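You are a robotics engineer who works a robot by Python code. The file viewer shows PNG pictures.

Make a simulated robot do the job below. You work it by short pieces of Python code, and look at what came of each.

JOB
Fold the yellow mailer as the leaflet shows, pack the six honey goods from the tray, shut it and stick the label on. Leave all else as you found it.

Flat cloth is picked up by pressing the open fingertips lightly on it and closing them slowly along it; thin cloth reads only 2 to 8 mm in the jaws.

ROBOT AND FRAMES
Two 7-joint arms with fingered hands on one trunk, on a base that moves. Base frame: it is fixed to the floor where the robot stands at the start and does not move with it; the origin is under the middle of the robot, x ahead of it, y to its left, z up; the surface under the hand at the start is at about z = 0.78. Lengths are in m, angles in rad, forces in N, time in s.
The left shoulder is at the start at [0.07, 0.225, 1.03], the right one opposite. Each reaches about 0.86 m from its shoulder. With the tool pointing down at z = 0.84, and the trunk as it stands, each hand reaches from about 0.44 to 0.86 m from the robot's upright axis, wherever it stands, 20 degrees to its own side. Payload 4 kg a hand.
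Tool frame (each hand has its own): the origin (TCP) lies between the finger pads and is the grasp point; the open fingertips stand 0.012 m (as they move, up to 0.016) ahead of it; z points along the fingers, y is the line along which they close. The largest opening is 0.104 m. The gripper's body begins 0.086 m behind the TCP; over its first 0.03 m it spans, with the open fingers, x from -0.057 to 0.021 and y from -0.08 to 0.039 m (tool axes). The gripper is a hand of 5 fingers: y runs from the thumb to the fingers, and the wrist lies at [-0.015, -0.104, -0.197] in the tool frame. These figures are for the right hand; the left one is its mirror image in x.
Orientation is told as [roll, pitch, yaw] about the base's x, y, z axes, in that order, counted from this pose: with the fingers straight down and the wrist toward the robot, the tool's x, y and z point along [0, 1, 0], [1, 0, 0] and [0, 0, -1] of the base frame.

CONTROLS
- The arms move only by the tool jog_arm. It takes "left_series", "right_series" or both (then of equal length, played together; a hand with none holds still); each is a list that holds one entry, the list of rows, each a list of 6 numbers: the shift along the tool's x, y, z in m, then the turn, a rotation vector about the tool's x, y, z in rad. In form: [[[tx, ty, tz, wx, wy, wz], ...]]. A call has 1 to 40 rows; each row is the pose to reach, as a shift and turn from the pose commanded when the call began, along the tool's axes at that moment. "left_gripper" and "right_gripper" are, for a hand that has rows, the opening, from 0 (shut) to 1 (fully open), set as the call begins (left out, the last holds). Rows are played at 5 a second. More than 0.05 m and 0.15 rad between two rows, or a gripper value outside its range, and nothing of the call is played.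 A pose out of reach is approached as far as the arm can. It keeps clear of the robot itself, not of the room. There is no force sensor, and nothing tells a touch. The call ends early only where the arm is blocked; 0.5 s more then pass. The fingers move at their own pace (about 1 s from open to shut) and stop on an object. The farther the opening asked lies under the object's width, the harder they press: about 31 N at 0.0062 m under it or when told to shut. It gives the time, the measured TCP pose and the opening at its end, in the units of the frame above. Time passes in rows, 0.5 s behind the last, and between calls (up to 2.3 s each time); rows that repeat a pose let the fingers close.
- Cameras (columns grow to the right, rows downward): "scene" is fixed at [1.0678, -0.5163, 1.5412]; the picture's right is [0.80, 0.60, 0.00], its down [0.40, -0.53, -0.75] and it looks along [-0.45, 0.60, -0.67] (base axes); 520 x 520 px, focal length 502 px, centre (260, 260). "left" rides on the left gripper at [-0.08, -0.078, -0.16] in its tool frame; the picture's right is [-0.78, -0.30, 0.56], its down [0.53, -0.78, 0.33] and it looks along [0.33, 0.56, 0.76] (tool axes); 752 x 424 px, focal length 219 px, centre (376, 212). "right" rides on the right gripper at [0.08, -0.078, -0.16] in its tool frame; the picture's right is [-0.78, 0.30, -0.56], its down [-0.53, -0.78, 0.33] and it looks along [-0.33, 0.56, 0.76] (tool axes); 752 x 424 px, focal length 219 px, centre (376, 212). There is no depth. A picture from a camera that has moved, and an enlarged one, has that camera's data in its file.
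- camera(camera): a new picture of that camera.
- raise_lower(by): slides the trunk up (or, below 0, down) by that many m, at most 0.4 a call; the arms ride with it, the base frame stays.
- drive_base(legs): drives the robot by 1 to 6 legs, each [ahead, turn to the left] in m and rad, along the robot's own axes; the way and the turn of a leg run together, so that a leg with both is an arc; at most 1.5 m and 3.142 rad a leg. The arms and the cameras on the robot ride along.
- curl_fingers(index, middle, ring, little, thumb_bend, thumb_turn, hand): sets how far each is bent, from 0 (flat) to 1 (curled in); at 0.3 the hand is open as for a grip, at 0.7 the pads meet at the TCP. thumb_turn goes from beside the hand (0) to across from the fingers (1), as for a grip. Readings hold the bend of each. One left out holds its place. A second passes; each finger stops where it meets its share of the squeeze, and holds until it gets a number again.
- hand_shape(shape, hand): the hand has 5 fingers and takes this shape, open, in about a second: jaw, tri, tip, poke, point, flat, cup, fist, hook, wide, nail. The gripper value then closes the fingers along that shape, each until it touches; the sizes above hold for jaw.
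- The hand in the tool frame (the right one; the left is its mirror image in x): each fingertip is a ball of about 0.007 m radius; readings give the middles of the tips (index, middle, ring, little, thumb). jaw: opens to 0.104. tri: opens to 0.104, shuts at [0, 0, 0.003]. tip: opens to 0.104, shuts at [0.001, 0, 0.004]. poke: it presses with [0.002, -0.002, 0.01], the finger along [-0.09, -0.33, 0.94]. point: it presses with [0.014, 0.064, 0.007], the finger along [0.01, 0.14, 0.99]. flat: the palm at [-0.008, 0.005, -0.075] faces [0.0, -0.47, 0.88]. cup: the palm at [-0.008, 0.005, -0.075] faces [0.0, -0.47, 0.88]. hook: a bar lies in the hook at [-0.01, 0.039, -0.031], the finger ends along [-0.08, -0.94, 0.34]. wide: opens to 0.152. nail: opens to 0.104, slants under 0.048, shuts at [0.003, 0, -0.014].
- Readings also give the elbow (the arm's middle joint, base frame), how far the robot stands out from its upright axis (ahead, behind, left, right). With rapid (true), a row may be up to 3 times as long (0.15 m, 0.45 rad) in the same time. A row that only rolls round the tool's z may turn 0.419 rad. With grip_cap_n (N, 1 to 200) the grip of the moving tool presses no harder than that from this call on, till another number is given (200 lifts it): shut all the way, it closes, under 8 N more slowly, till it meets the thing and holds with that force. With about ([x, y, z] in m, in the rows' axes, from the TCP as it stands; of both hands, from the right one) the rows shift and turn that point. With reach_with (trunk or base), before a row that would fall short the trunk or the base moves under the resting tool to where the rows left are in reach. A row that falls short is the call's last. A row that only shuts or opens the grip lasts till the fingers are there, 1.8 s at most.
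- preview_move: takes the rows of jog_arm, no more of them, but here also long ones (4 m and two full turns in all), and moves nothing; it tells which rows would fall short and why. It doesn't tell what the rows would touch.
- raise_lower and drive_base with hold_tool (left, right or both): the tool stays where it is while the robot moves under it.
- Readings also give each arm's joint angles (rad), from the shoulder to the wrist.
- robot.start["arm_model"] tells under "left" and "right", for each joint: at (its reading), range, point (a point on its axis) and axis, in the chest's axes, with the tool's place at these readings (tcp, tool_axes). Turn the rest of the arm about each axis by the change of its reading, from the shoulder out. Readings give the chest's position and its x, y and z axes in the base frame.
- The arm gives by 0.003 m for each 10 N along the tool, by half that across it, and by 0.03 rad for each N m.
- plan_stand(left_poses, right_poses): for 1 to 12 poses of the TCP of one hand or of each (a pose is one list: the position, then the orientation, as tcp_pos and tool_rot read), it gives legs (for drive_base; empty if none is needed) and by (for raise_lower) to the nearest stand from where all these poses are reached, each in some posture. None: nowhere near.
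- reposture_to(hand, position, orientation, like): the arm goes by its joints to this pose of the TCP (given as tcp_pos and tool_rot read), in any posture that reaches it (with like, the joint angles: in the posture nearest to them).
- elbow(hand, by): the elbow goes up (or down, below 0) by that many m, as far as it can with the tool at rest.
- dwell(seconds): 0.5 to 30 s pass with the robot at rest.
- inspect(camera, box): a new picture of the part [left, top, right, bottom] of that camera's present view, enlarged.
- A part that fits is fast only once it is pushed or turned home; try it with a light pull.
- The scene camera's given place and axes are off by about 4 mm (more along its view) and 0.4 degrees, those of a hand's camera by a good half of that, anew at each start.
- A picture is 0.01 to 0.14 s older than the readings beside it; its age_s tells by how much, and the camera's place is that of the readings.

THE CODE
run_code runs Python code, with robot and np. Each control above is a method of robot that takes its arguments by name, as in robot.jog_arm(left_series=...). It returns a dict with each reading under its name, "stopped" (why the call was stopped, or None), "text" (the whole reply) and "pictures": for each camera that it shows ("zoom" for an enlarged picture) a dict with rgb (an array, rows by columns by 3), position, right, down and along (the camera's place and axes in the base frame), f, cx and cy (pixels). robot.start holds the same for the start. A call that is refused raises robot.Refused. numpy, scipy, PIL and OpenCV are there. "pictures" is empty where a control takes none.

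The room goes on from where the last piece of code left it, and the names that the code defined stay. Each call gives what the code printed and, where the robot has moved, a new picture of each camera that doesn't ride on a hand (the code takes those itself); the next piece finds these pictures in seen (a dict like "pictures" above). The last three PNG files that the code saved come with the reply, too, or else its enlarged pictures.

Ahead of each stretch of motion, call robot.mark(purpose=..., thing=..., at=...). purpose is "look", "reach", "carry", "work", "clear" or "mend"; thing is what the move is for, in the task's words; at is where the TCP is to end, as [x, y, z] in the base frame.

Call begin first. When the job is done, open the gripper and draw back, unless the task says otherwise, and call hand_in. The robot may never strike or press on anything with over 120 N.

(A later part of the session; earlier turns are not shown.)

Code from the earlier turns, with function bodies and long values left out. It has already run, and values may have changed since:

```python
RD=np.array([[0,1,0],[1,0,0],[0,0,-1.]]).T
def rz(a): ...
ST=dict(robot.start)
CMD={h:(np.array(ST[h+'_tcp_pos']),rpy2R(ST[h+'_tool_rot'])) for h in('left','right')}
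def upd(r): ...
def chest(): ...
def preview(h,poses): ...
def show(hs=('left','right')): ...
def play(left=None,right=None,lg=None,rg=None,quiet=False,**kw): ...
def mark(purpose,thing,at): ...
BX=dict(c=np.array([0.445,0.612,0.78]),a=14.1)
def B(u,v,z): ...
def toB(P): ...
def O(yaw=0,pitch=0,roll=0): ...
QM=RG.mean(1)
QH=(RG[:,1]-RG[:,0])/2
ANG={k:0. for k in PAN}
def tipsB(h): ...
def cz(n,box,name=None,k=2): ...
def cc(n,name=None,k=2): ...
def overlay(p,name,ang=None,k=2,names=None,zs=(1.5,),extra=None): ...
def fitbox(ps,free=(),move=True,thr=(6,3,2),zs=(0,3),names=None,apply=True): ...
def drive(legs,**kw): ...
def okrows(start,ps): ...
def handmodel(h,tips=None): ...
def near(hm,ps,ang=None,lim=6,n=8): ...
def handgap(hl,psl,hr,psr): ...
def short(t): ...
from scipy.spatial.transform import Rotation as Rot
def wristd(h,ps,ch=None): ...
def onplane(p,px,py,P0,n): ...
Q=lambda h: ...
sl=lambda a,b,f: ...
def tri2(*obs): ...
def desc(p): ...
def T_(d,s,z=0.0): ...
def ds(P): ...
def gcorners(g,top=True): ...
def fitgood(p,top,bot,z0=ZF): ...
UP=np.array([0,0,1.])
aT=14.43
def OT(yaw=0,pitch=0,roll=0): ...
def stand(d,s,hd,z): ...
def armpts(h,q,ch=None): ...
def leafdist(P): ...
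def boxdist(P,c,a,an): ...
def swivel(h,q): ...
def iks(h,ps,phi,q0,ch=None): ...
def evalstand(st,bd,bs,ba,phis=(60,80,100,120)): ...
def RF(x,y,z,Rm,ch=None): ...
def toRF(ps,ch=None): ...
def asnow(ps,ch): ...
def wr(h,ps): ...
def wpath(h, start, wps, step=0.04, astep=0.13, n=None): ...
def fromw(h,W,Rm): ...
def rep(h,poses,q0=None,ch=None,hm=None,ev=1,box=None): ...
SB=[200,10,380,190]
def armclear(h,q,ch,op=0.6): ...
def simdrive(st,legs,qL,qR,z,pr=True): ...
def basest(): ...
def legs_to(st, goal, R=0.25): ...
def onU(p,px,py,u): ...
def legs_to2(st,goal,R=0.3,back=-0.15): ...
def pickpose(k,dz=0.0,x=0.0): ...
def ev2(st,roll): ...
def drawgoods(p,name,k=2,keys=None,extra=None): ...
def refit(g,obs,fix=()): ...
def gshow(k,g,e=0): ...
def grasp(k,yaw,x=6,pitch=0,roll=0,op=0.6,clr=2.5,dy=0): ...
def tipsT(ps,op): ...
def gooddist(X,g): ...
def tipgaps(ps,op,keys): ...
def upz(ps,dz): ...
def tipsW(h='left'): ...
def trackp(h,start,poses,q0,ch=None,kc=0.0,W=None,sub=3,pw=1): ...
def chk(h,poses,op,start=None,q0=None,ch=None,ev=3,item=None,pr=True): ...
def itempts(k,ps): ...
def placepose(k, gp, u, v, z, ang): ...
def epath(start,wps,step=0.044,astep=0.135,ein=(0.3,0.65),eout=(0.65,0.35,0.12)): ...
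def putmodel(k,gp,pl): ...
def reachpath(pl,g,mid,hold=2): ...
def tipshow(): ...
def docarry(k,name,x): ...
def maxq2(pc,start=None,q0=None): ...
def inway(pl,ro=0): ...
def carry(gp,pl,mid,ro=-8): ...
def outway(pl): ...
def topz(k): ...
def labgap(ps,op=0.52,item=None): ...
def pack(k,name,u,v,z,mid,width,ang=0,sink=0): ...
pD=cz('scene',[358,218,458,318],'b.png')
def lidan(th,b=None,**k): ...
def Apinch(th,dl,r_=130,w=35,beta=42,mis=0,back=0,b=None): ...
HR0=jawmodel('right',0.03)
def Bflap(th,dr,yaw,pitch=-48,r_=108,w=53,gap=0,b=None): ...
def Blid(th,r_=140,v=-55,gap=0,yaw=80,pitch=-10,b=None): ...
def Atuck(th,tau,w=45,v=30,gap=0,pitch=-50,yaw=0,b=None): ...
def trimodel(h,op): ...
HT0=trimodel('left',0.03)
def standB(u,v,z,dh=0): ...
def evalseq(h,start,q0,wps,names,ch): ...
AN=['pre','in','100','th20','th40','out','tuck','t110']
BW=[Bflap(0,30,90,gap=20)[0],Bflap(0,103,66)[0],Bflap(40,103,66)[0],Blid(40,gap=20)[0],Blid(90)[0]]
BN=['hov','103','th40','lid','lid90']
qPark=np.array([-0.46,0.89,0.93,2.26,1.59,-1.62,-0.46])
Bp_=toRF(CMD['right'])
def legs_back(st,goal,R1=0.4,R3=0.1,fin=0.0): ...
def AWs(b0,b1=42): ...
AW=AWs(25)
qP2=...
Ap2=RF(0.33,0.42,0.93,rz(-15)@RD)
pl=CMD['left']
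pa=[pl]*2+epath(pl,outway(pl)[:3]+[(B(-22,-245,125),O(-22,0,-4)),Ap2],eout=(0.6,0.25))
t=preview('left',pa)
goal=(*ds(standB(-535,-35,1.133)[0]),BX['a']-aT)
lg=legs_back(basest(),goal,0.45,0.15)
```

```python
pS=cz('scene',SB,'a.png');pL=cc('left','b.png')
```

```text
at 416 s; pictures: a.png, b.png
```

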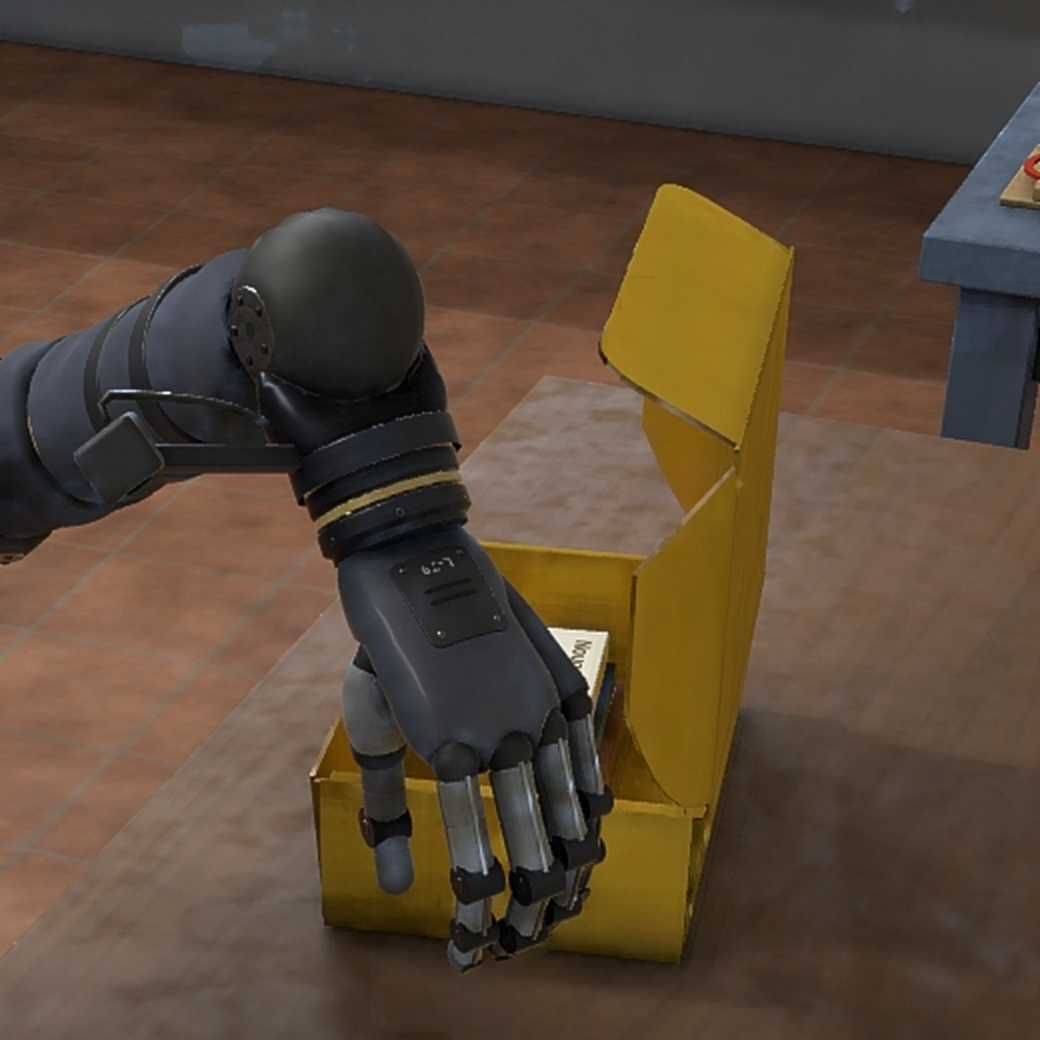

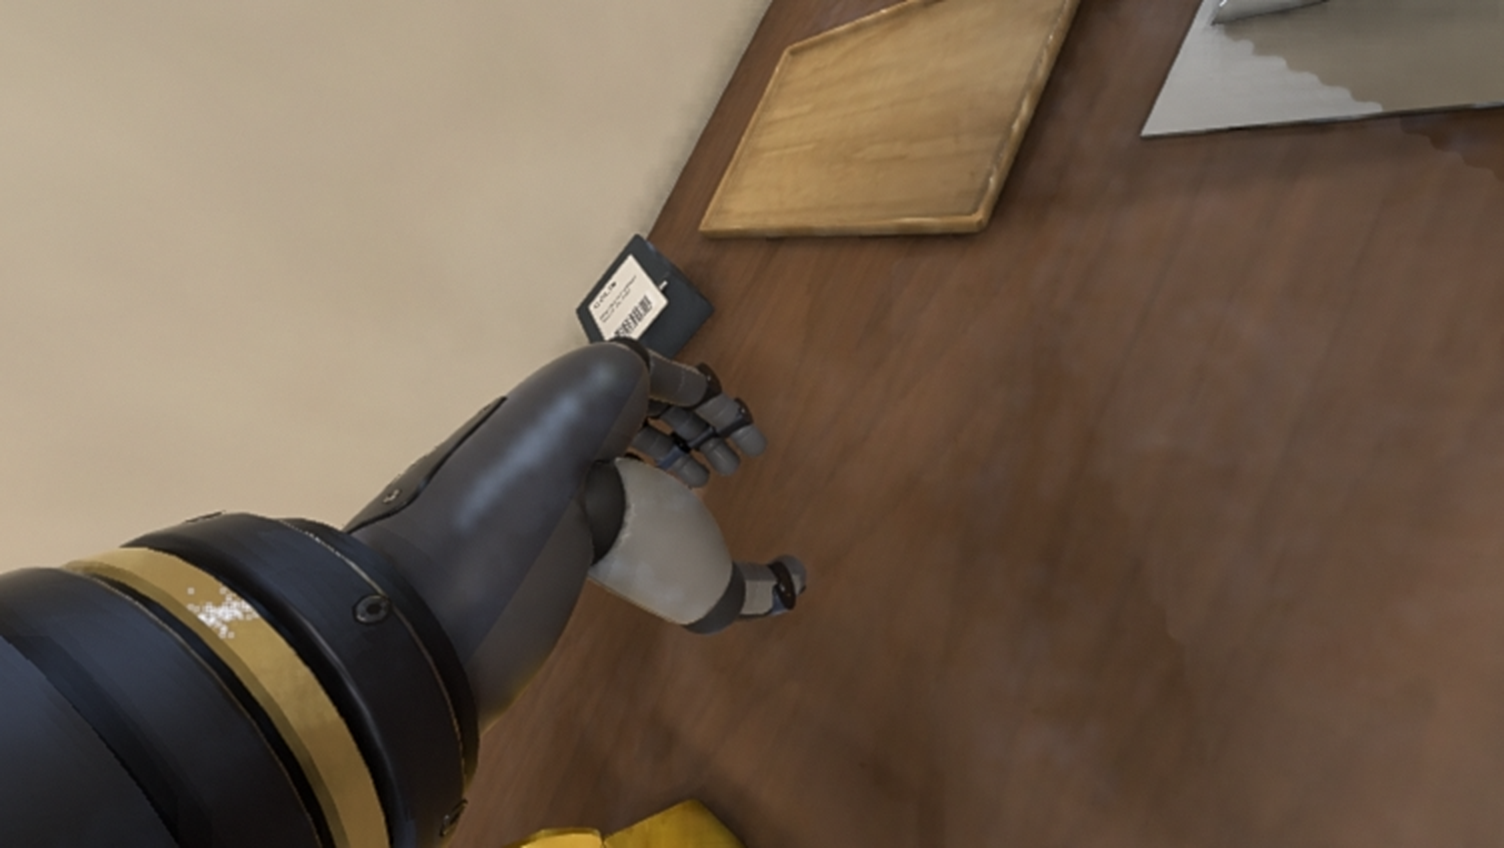

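```python
zD=cz('left',[270,110,390,180],'a.png')
```

```text
at 416 s; pictures: a.png
```

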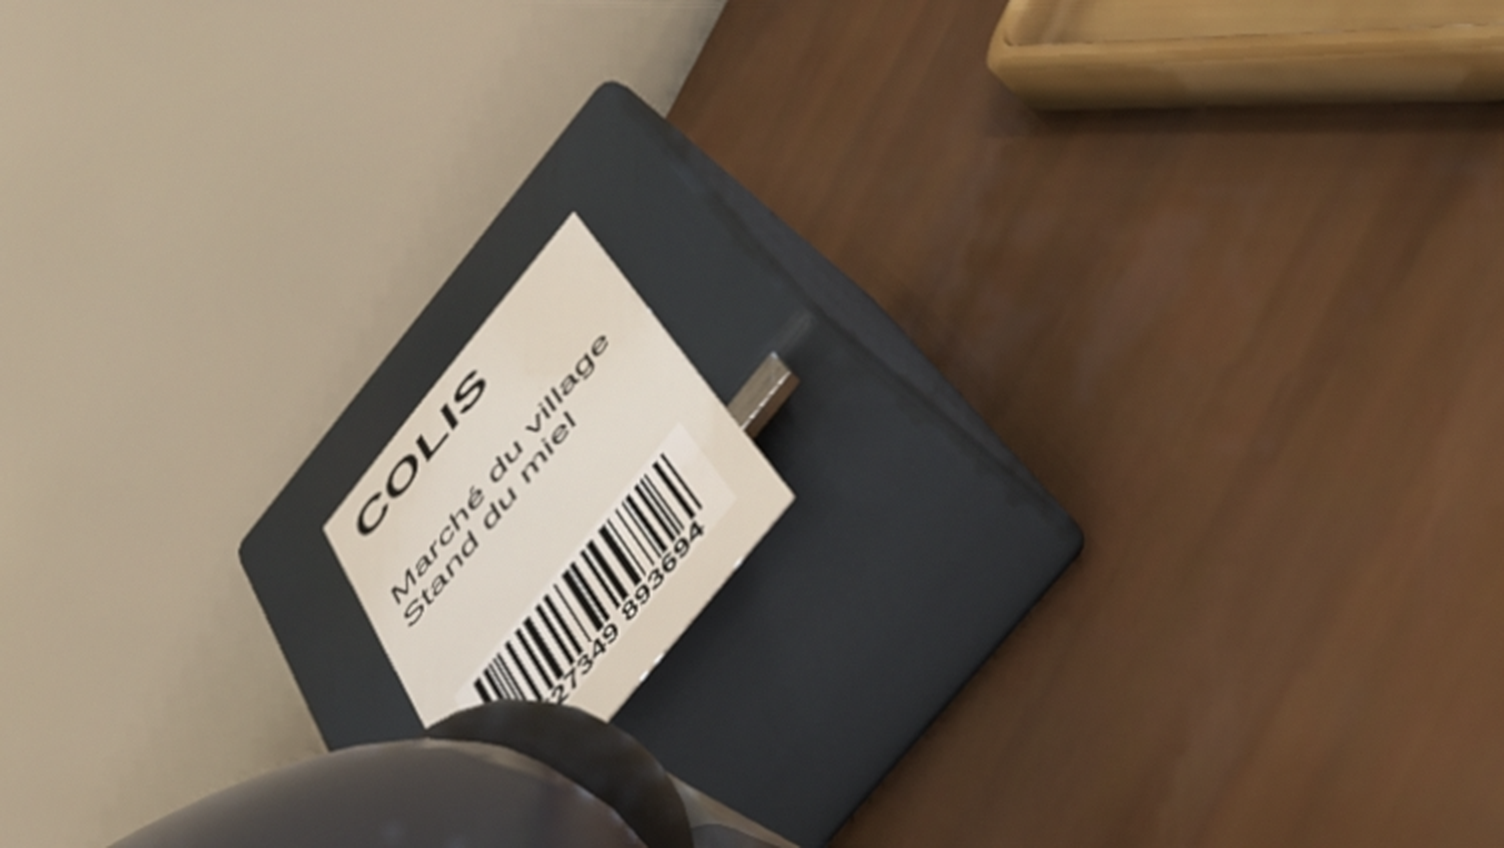

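```python
LC={}
for nm,o in [('nearR',[(pD,98,301),(zD,796,496)]),('farR',[(pD,588,574),(zD,574,211)]),('farL',[(pD,802,388),(zD,323,528)]),('barR front',[(pD,163,386),(zD,792,375)]),('body nearR top',[(pD,175,437),(zD,808,312)])]:
    X,e=tri2(*o);LC[nm]=X;print(nm,ds(X).round(4),round((X[2]-0.7802)*1000,1),e)
LC['nearL']=onplane(pD,317,135,LC['nearR'],UP);print(ds(LC['nearL']))
print(np.linalg.norm(LC['nearR']-LC['farR']),np.linalg.norm(LC['farL']-LC['farR']),np.linalg.norm(LC['nearL']-LC['nearR']))
e_=LC['farR']-LC['nearR'];print(np.degrees(np.arctan2(e_[1],e_[0]))-aT)
mark('reach','lid dust flaps',RF(*toRF(CMD['left'])[0],RD,stand(*goal,1.133))[0])
r=drive(lg);print(np.round(basest(),3),toB(chest()[0]));show()
```

```text
nearR [ 0.5104 -0.2147] 74.2 [0.3, 0.3]
farR [ 0.6149 -0.2591] 75.3 [0.0, 0.0]
farL [ 0.6446 -0.1893] 75.2 [0.1, 0.1]
barR front [ 0.5282 -0.2347] 73.6 [0.4, 0.4]
body nearR top [ 0.5339 -0.2467] 72.4 [0.1, 0.1]
[ 0.5402 -0.1442]
0.11349333801837183 0.07587553603210909 0.07648088867739693
-23.03223089736234
stopped None [-0.1262, 0.3713, 0.415]
[-0.322  0.112  9.348] [-526.2898  -32.7974  351.9   ]
left tcp [0.0084 0.888  0.9288] rpy [ 0.3 -0.1  8.9] err mm [ 0.8  0.2 -1.2] deg [ 0.5 -0.   0.2] gap 0.047 q [-0.66  0.92  1.03  2.34  1.37 -1.44 -0.05]
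right tcp [0.2677 0.1503 0.9123] rpy [  0.    0.2 123.5] err mm [0.8 0.5 1.7] deg [-0.1 -0.2 -0. ] gap 0.0415 q [ 0.4   1.99 -0.76  2.18 -0.7   1.09  1.4 ]
at 425 s; pictures: scene
```

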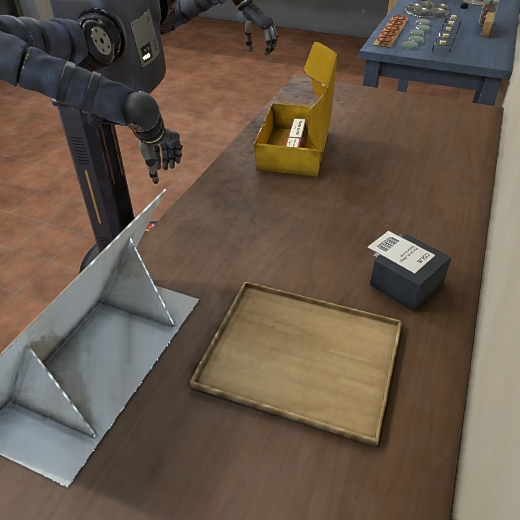

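```python
pS=cz('scene',SB);fitbox([pS],free=('lid','tuck','dustR'),thr=(5,3,2),apply=False)
mark('reach','left dust flap',Apinch(0,86,back=58,beta=25)[0][0])
r=upd(robot.hand_shape(shape='tri',hand='left'));print(np.round(np.array(ST['left_fingertips'])*1000,1),ST['left_bend'])
Apre=Apinch(0,86,back=58,beta=25)[0]
pA=wpath('left',CMD['left'],[fromw('left',B(-200,200,340),sl(CMD['left'],Apre,0.5)[1]),Apre],0.04,0.125)
chk('left',pA,0.4,ev=2);print(short(preview('left',pA)))
Bhov=Bflap(0,30,86,gap=14)[0]
pB=epath(CMD['right'],[(B(-60,-300,165),O(88,-28)),(B(70,-240,180),O(86,-45)),Bhov])
chk('right',pB,0.03,ev=2);print(short(preview('right',pB)))
```

```text
fit dxy,da [-0.2   0.39 -0.03] {'lid': 4.7, 'tuck': 60.7, 'dustR': 28.8} n [367] of [436] med 0.27
[[ -8.9  56.4   4.3]
 [  8.9  58.2   4.5]
 [ 25.6  -7.3 -51. ]
 [ 35.9  -9.7 -55.8]
 [  0.  -59.5   2.1]] [0.32, 0.31, 0.92, 0.92, 0.3, 0.97]
0 [-163.  350.  157.] [-0.6   0.97  0.93  2.39  1.3  -1.37  0.18] e0.3 sw60 wd274 leaf829 armbox373 armtable331 hand215 m0.13 indexD
2 [-113.  292.  172.] [-0.44  1.13  0.64  2.46  1.07 -1.23  0.69] e0.4 sw66 wd254 leaf829 armbox322 armtable317 hand170 m0.06 indexD
4 [-69. 244. 188.] [-0.04  1.48  0.05  2.48  0.78 -1.07  1.39] e3.0 sw85 wd247 leaf817 armbox274 armtable309 hand123 m0.03 indexD
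6 [-34. 206. 205.] [ 0.51  1.12 -0.43  2.48  0.55 -1.42  1.53] e0.5 sw67 wd248 leaf779 armbox235 armtable275 hand80 m0.04 indexD
8 [-10. 179. 220.] [ 0.62  0.88 -0.54  2.45  0.3  -1.65  1.67] e0.3 sw57 wd254 leaf750 armbox208 armtable211 hand55 m0.06 indexD
10 [  7. 159. 231.] [ 0.67  0.69 -0.63  2.42  0.04 -1.81  1.81] e0.2 sw51 wd265 leaf728 armbox189 armtable163 hand27 m0.10 thumbD
12 [ 15. 144. 237.] [ 0.68  0.54 -0.71  2.37 -0.2  -1.93  1.94] e0.2 sw46 wd280 leaf710 armbox174 armtable131 hand19 m0.08 thumbD
14 [ 15. 135. 238.] [ 0.67  0.41 -0.77  2.31 -0.44 -2.01  2.07] e5.3 sw42 wd295 leaf676 armbox148 armtable108 hand24 m0.00 thumbD
16 [  3. 130. 233.] [ 0.57  0.23 -0.76  2.27 -0.74 -2.01  2.12] e13.4 sw31 wd308 leaf642 armbox126 armtable90 hand27 m0.00 middleD
n 17 worst: e13.4 wd 247..308 leaf642 armbox126 armtable90 hand19(@12) m0.00 q [ 0.57  0.23 -0.76  2.27 -0.74 -2.01  2.12] sw31
every row is in reach
0 [-251. -391.  133.] [ 0.38  1.94 -0.72  2.15 -0.68  1.11  1.42] e0.0 sw116 wd339 leaf142 armbox392 armtable283 hand261 m0.36 littleP
2 [-189. -361.  145.] [ 0.31  1.65 -0.47  1.99 -0.73  1.24  1.63] e0.4 sw99 wd382 leaf119 armbox355 armtable276 hand223 m0.52 littleM
4 [-112. -325.  157.] [ 0.52  1.24 -0.43  1.78 -0.88  1.4   1.87] e0.6 sw73 wd435 leaf101 armbox313 armtable224 hand170 m0.60 littleP
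6 [ -35. -291.  168.] [ 0.71  0.98 -0.51  1.52 -0.9   1.43  1.89] e0.4 sw61 wd492 leaf94 armbox275 armtable169 hand104 m0.58 littleM
8 [  46. -264.  178.] [ 0.9   0.74 -0.57  1.15 -0.9   1.49  1.8 ] e0.5 sw52 wd559 leaf119 armbox249 armtable156 hand63 m0.51 middleM
10 [  84. -208.  181.] [ 0.96  0.58 -0.6   1.   -0.88  1.44  1.75] e0.1 sw47 wd580 leaf157 armbox199 armtable151 hand17 m0.57 indexD
12 [  92. -189.  181.] [ 0.97  0.54 -0.62  0.98 -0.88  1.41  1.74] e0.0 sw47 wd583 leaf166 armbox182 armtable151 hand14 m0.60 indexD
n 13 worst: e0.6 wd 339..583 leaf94 armbox182 armtable150 hand14(@12) m0.36 q [ 0.97  0.54 -0.62  0.98 -0.88  1.41  1.74] sw47
every row is in reach
at 426 s; pictures: scene, 986_zoom.png
```

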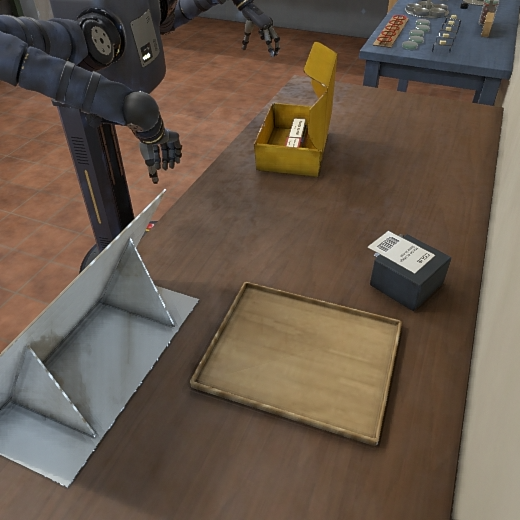

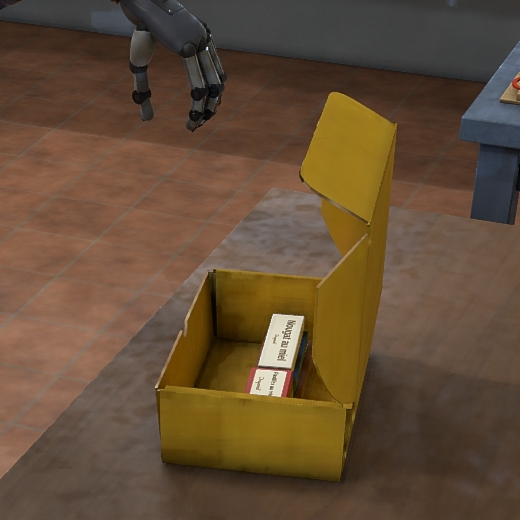

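```python
def tritips(op):
    y=7+51*op;return np.array([[-8.9,y-0.5,4.3],[8.9,y+0.5,4.5],[25.6,-7.3,-51],[35.9,-9.7,-55.8],[0,-y-1,2.3]])
HT35=handmodel('left',tritips(0.35));HT0=handmodel('left',tritips(0.03));tL0=tritips(0.03)
print([(n,p.round().tolist()) for n,p in zip(HT35[0],HT35[1]) if n.startswith('ring')][::2])
def score(h,pp,hm_):
    tr=trackp(h,CMD[h],pp,Q(h),kc=0.03,sub=2)
    mg=min((QH-np.abs(x[0]-QM)).min() for x in tr);hb=min((boxdist(p[0]+hm_[1]@p[1].T/1000,BX['c'],BX['a'],ANG)-1.5-hm_[2]).min() for p in pp[:-1])
    return mg,hb,max(x[0][1] for x in tr),swivel(h,tr[-1][0]),len(pp)
Apre=Apinch(0,86,back=62,beta=25)[0];print(toB(wr('left',Apre)),toB(wr('left',CMD['left'])))
rng=np.random.default_rng(1);res=[]
for i in range(60):
    W=[rng.uniform(-230,-150),rng.uniform(120,300),rng.uniform(220,340)];f=rng.uniform(0.3,0.75)
    Rv=Rot.from_rotvec(rng.normal(0,0.2,3)).as_matrix()@sl(CMD['left'],Apre,f)[1]
    pp=wpath('left',CMD['left'],[fromw('left',B(*W),Rv),Apre],0.04,0.125);s=score('left',pp,HT35);res.append((min(s[0],0.2)*100+min(s[1],30)*0.5-s[4]*0.3-max(s[2]-1.2,0)*30,np.round(W),round(f,2),np.round(s,2),pp))
res.sort(key=lambda x:-x[0])
for x in res[:5]: print(round(x[0],1),*x[1:4])
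```

```text
[('ringP', [28.0, 33.0, -85.0]), ('ringP', [27.0, 32.0, -62.0]), ('ringP', [27.0, 31.0, -38.0]), ('ringM', [26.0, 21.0, -38.0]), ('ringM', [26.0, 3.0, -37.0]), ('ringD', [26.0, -2.0, -44.0])]
[-191.8511   39.0776  304.3744] [-285.0686  425.7993  346.7532]
18.9 [-194.  292.  334.] 0.66 [ 0.11 28.67  0.93 13.89 20.  ]
14.3 [-213.  299.  307.] 0.69 [ 0.07 27.4   0.89  6.21 21.  ]
14.3 [-227.  270.  226.] 0.67 [ 0.09 20.05  0.87 -8.09 17.  ]
14.2 [-176.  223.  239.] 0.73 [ 0.16  6.79  0.92 -5.96 17.  ]
12.5 [-200.  251.  298.] 0.49 [ 0.1  16.26  1.02 13.89 17.  ]
at 426 s; pictures: none, as the robot has not moved
```

```python
pA=res[0][4]
def resample(start,ps,n):
    F=[start]+list(ps);out=[]
    for t in np.linspace(0,len(ps),n+1)[1:]:
        i=min(int(t),len(ps)-1);out.append(sl(F[i],F[i+1],float(t-i)))
    return out
pB=resample(CMD['right'],pB,len(pA))
chk('left',pA,0.4,ev=4);tA=preview('left',pA);tB=preview('right',pB);print(short(tA),short(tB),okrows(CMD['left'],pA),okrows(CMD['right'],pB))
if tA.startswith('every') and tB.startswith('every'):
    mark('reach','lid dust flaps',Apre[0]);r=play(left=pA,right=pB,lg=0.35,rg=0.03,grip_cap_n=25)
    print(tipsB('left').round(1),tipsB('right').round(1))
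```

```text
0 [-170.  372.  159.] [-0.61  0.91  1.    2.33  1.37 -1.39  0.06] e0.1 sw57 wd289 leaf829 armbox394 armtable336 hand237 m0.18 indexD
4 [-93. 337. 203.] [-0.4   0.93  0.79  2.34  1.17 -1.18  0.58] e0.1 sw53 wd286 leaf829 armbox365 armtable316 hand217 m0.17 indexD
8 [-25. 317. 253.] [-0.1   0.88  0.49  2.37  0.75 -1.12  1.16] e0.2 sw46 wd280 leaf829 armbox317 armtable277 hand178 m0.15 thumbD
12 [ 22. 308. 296.] [ 0.2   0.62  0.22  2.37  0.23 -1.26  1.57] e0.2 sw31 wd278 leaf829 armbox262 armtable206 hand162 m0.14 thumbD
16 [ 23. 240. 270.] [ 0.35  0.33 -0.18  2.41 -0.38 -1.6   1.75] e0.6 sw21 wd268 leaf786 armbox178 armtable138 hand89 m0.11 thumbD
19 [ -0. 130. 235.] [ 0.4   0.02 -0.59  2.28 -0.94 -1.85  1.9 ] e0.7 sw13 wd305 leaf643 armbox139 armtable103 hand30 m0.16 middleD
n 20 worst: e0.7 wd 268..305 leaf643 armbox139 armtable103 hand28(@18) m0.11 q [ 0.4   0.02 -0.59  2.28 -0.94 -1.85  1.9 ] sw13
every row is in reach every row is in reach True True
left tcp [0.2852 0.7379 1.0143] rpy [-65.3  -0.7 110.9] err mm [ 0.2  0.1 -0.6] deg [ 0.8 -0.1  0.2] gap 0.0349 q [ 0.43  0.07 -0.63  2.27 -0.91 -1.9   1.95]
right tcp [0.5026 0.4872 0.9624] rpy [  0.  -47.4 110.9] err mm [0.6 0.5 1.3] deg [-0.6 -0.2  0.2] gap 0.0053 q [ 0.96  0.53 -0.58  0.98 -0.92  1.43  1.76]
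[[  9.3 153.6 240.5]
 [  2.1 154.5 225.5]
 [-61.7 127.4 234.6]
 [-72.4 126.8 226. ]
 [  0.7 104.3 232.6]] [[  88.  -179.8  186.2]
 [ 104.2 -180.5  186.5]
 [ 120.1 -183.5  189.2]
 [ 136.  -193.   198.8]
 [  92.  -193.1  172.1]]
at 430 s; pictures: scene
```

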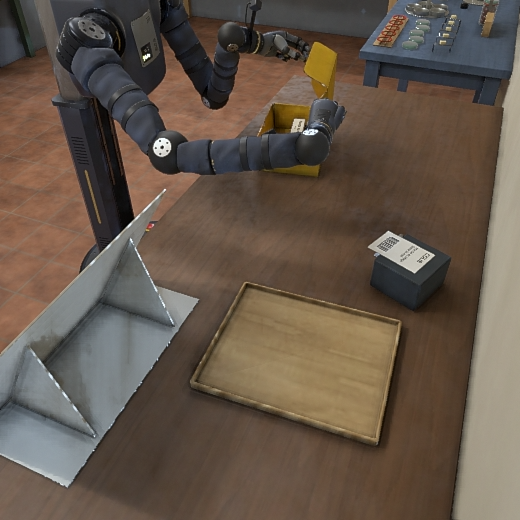

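```python
pS=cz('scene',SB);pL=cc('left');pR=cc('right')
overlay(pS,'a.png');overlay(pL,'b.png');overlay(pR,'c.png')
```

```text
at 430 s; pictures: a.png, b.png, c.png
```

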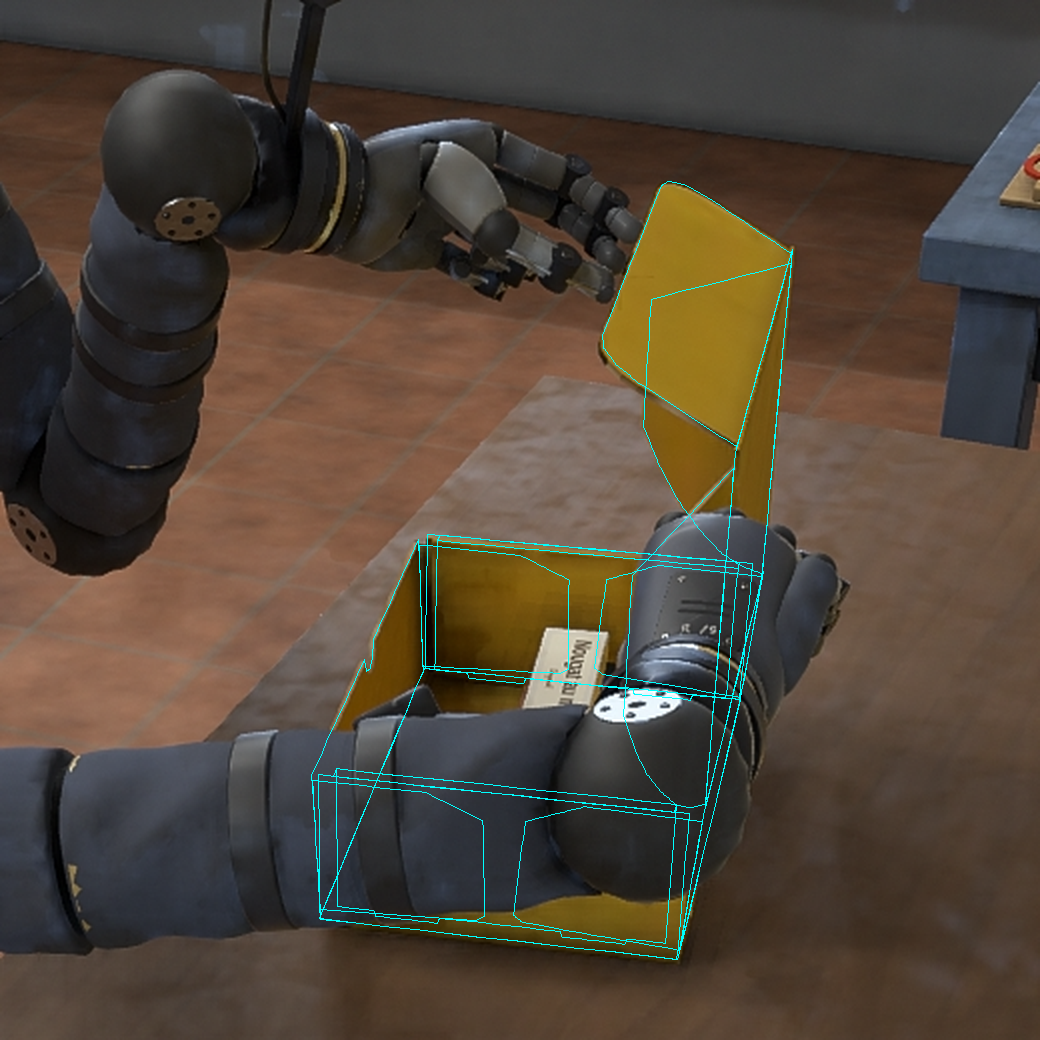

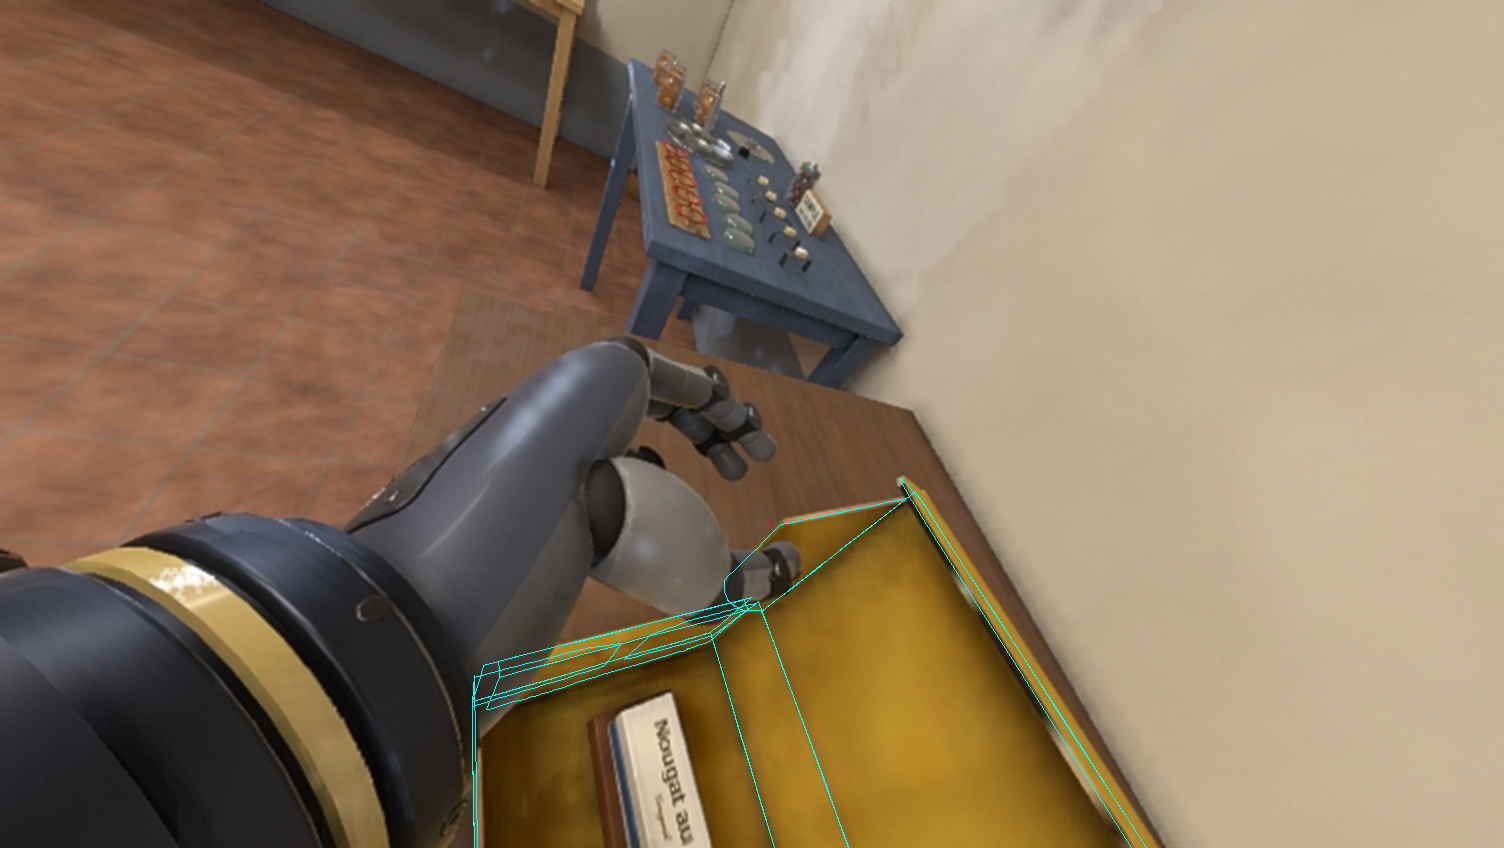

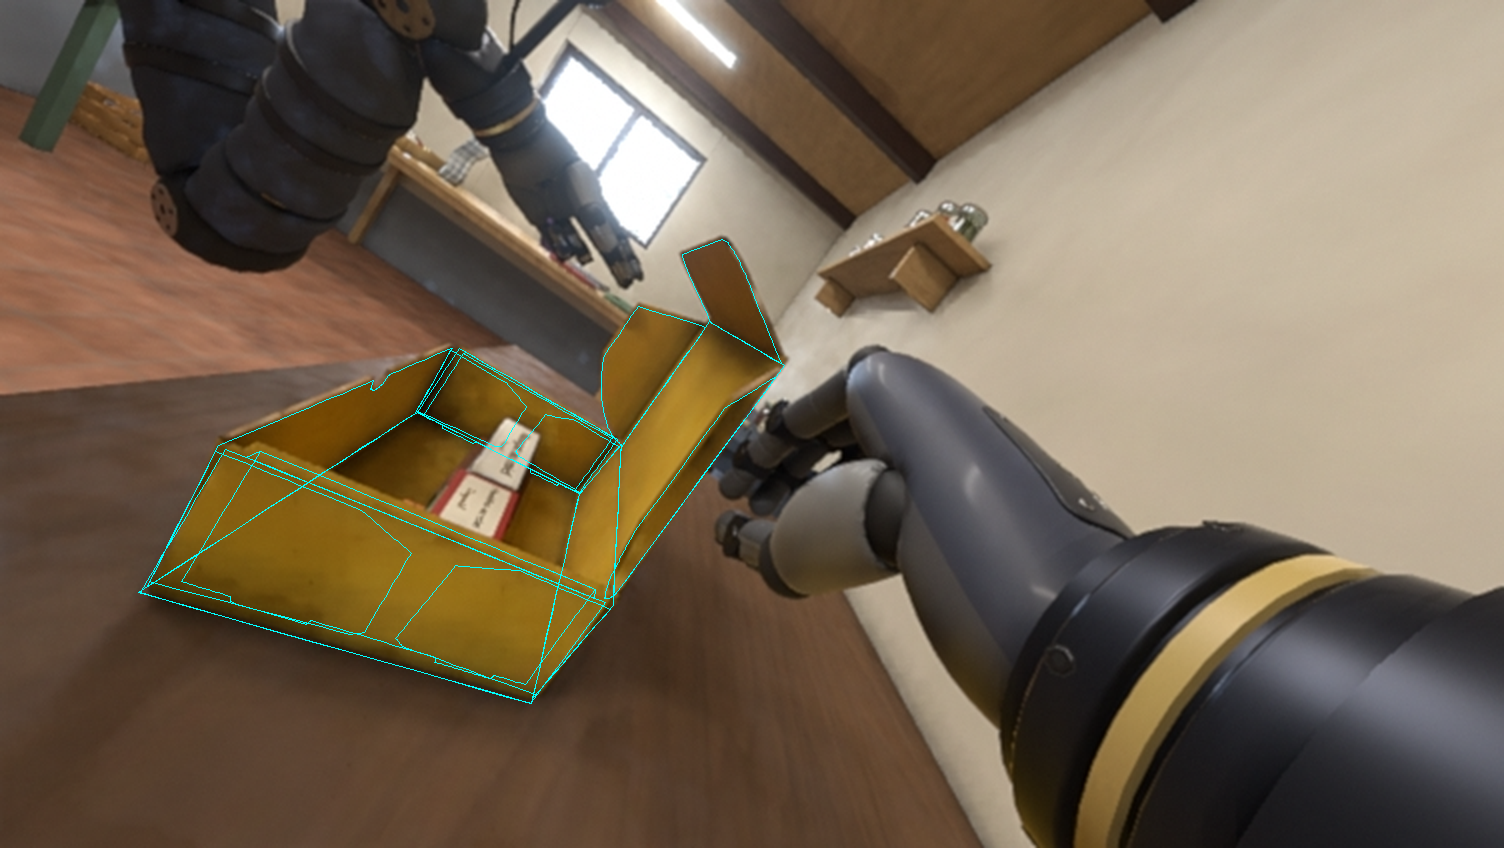

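```python
for args in [dict(th=0,dl=85,beta=25),dict(th=0,dl=99,mis=10,beta=25),dict(th=20,dl=99,mis=10,beta=33),dict(th=40,dl=99,mis=10,beta=42)]:
    p,an=Apinch(w=37,**args);print(desc(p),near(HT0,p,an,lim=14,n=9))
Ain=Apinch(0,85,beta=25,w=37)[0];pa=epath(CMD['left'],[Ain],step=0.03,ein=(0.6,),eout=(0.5,0.2))
t=preview('left',pa);print(short(t))
if t.startswith('every'):
    mark('reach','left dust flap',Ain[0]);r=play(left=pa);r=play(left=[Ain],lg=0.0,grip_cap_n=25);print(tipsB('left').round(1))
```

```text
([54.0, 127.0, 209.0], [85.0, -0.0, -65.0]) indexD-dustL:-0o middleD-dustL:1o thumbD-dustL:1i indexM-dustL:4o ringM-dustL:6o ringD-dustL:6o thumbP-dustL:11i middleM-dustL:12o
([54.0, 118.0, 209.0], [89.0, -0.0, -65.0]) indexD-dustL:-1o thumbD-dustL:0i middleD-dustL:1o indexM-dustL:5o thumbP-dustL:8i ringM-dustL:9o ringD-dustL:9o middleM-dustL:14o
([7.0, 118.0, 188.0], [89.0, -0.0, -77.0]) indexD-dustL:-2o thumbD-dustL:0i middleD-dustL:1o indexM-dustL:5o thumbP-dustL:8i ringM-dustL:9o ringD-dustL:9o middleM-dustL:14o
([-25.0, 118.0, 154.0], [89.0, -1.0, -88.0]) indexD-dustL:-2o thumbD-dustL:0i middleD-dustL:1o indexM-dustL:4o ringM-dustL:8o ringD-dustL:8o thumbP-dustL:8i middleM-dustL:14o
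every row is in reach
left tcp [0.3374 0.758  0.9862] rpy [-65.1  -0.7 110.1] err mm [ 2.   0.4 -2.5] deg [0.7 0.1 0.3] gap 0.0349 q [ 0.45  0.08 -0.57  2.08 -0.82 -1.74  2.06]
left tcp [0.3377 0.7578 0.986 ] rpy [-65.   -0.7 110. ] err mm [ 2.3  0.2 -2.7] deg [0.7 0.2 0.2] gap 0.0 q [ 0.45  0.08 -0.57  2.08 -0.82 -1.74  2.06]
[[ 64.4 131.2 212.6]
 [ 56.5 133.  196.1]
 [ -6.  124.2 207.7]
 [-16.3 123.7 199.7]
 [ 58.8 119.9 204.3]]
at 434 s; pictures: scene
```

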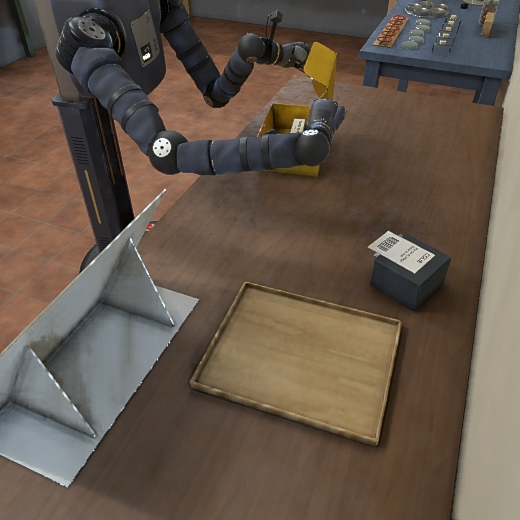

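```python
pS=cz('scene',SB);pL=cc('left');pR=cc('right')
overlay(pS,'a.png');overlay(pL,'b.png');overlay(pR,'c.png')
```

```text
at 434 s; pictures: a.png, b.png, c.png
```

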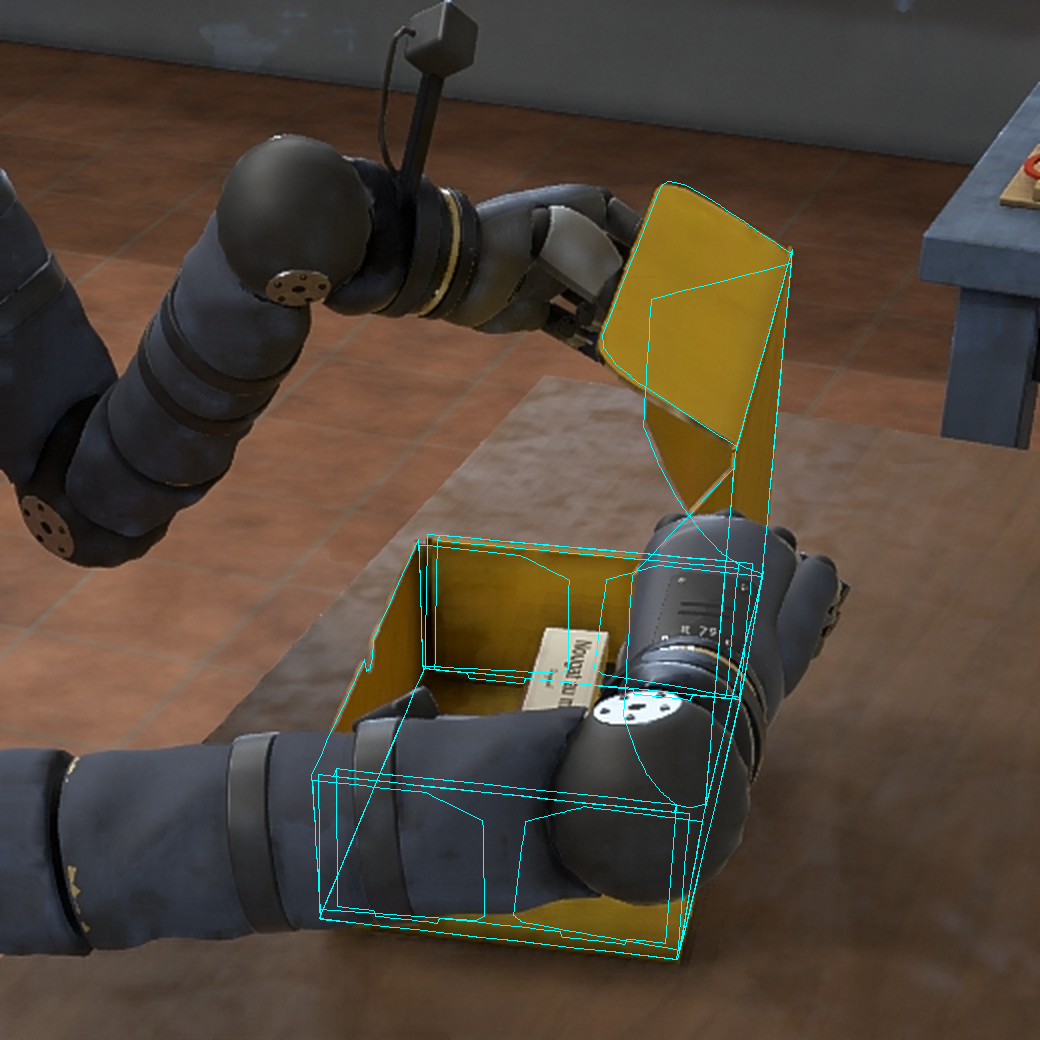

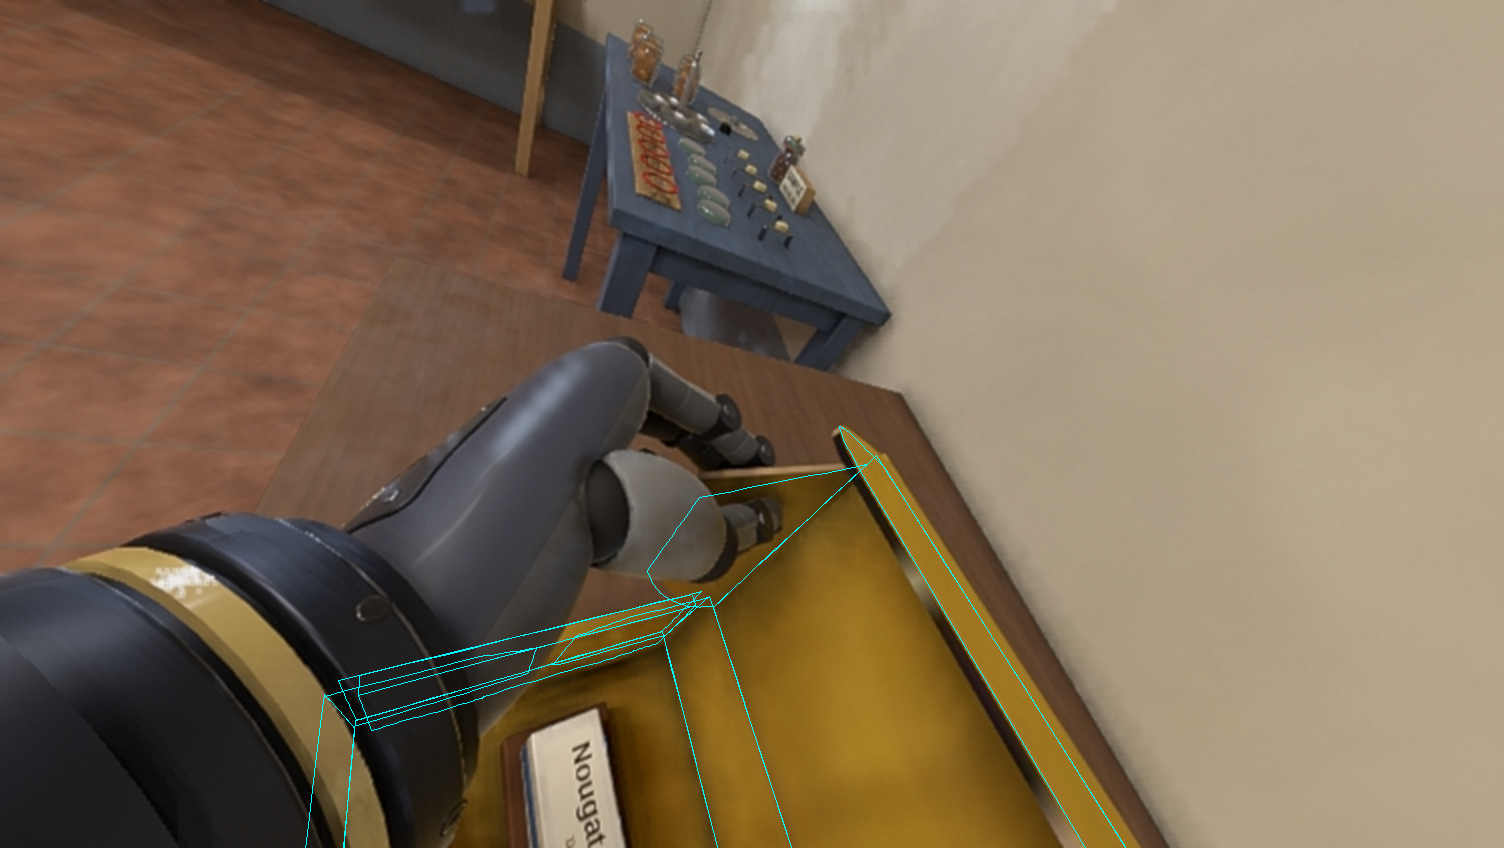

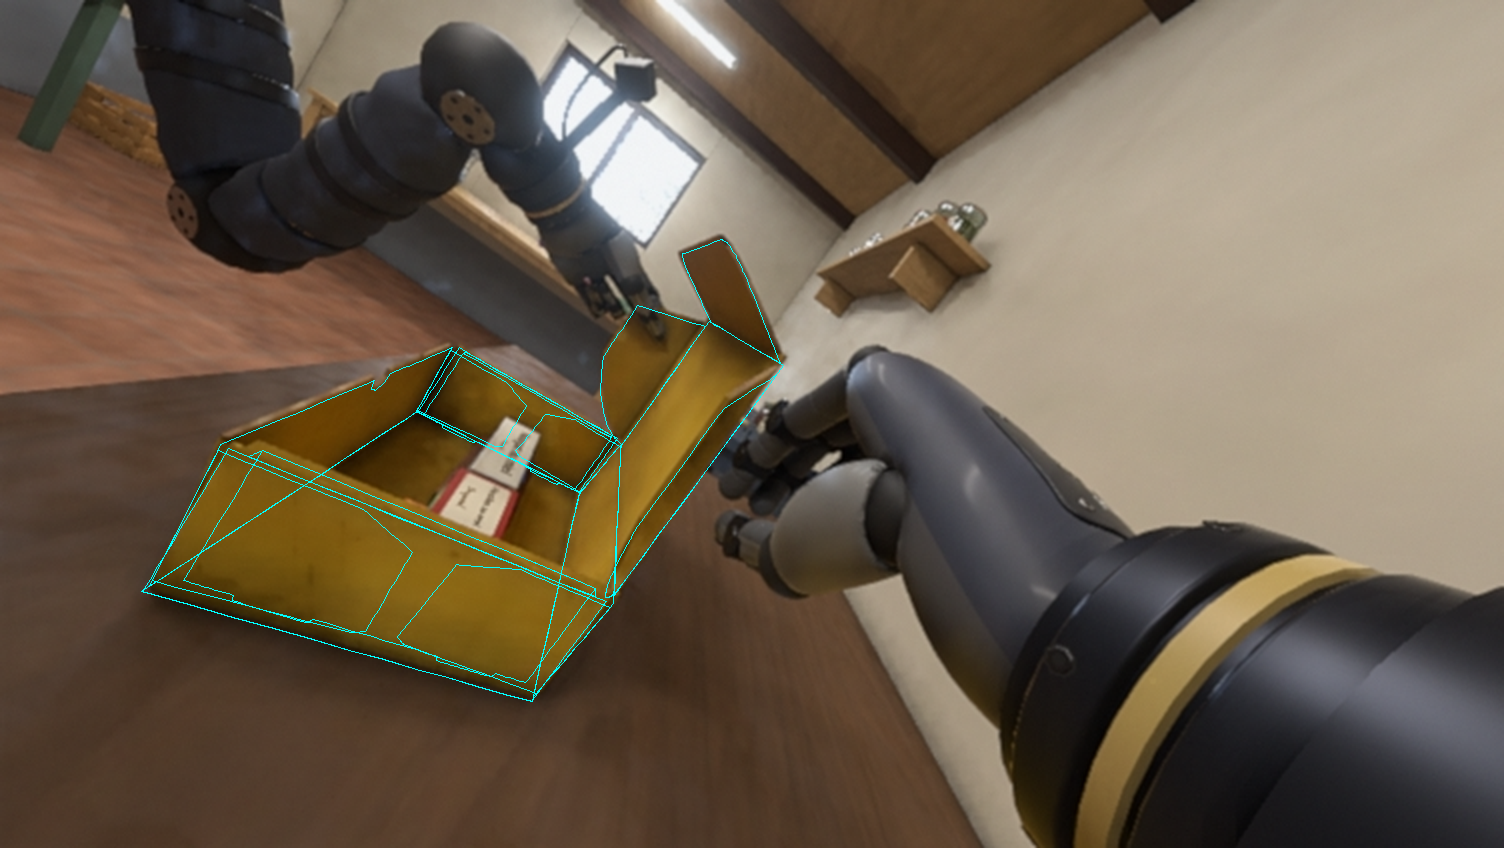

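```python
zL=cz('left',[320,195,460,275],'a.png')
ux=rz(BX['a'])[:,0]
print(onU(pL,702,473,27),onU(pL,845,468,90),onU(pL,714,606,93))
```

```text
[ 27.     137.5424 218.6357] [ 90.     127.9575 230.4552] [ 93.     123.3975  79.4928]
at 434 s; pictures: a.png
```

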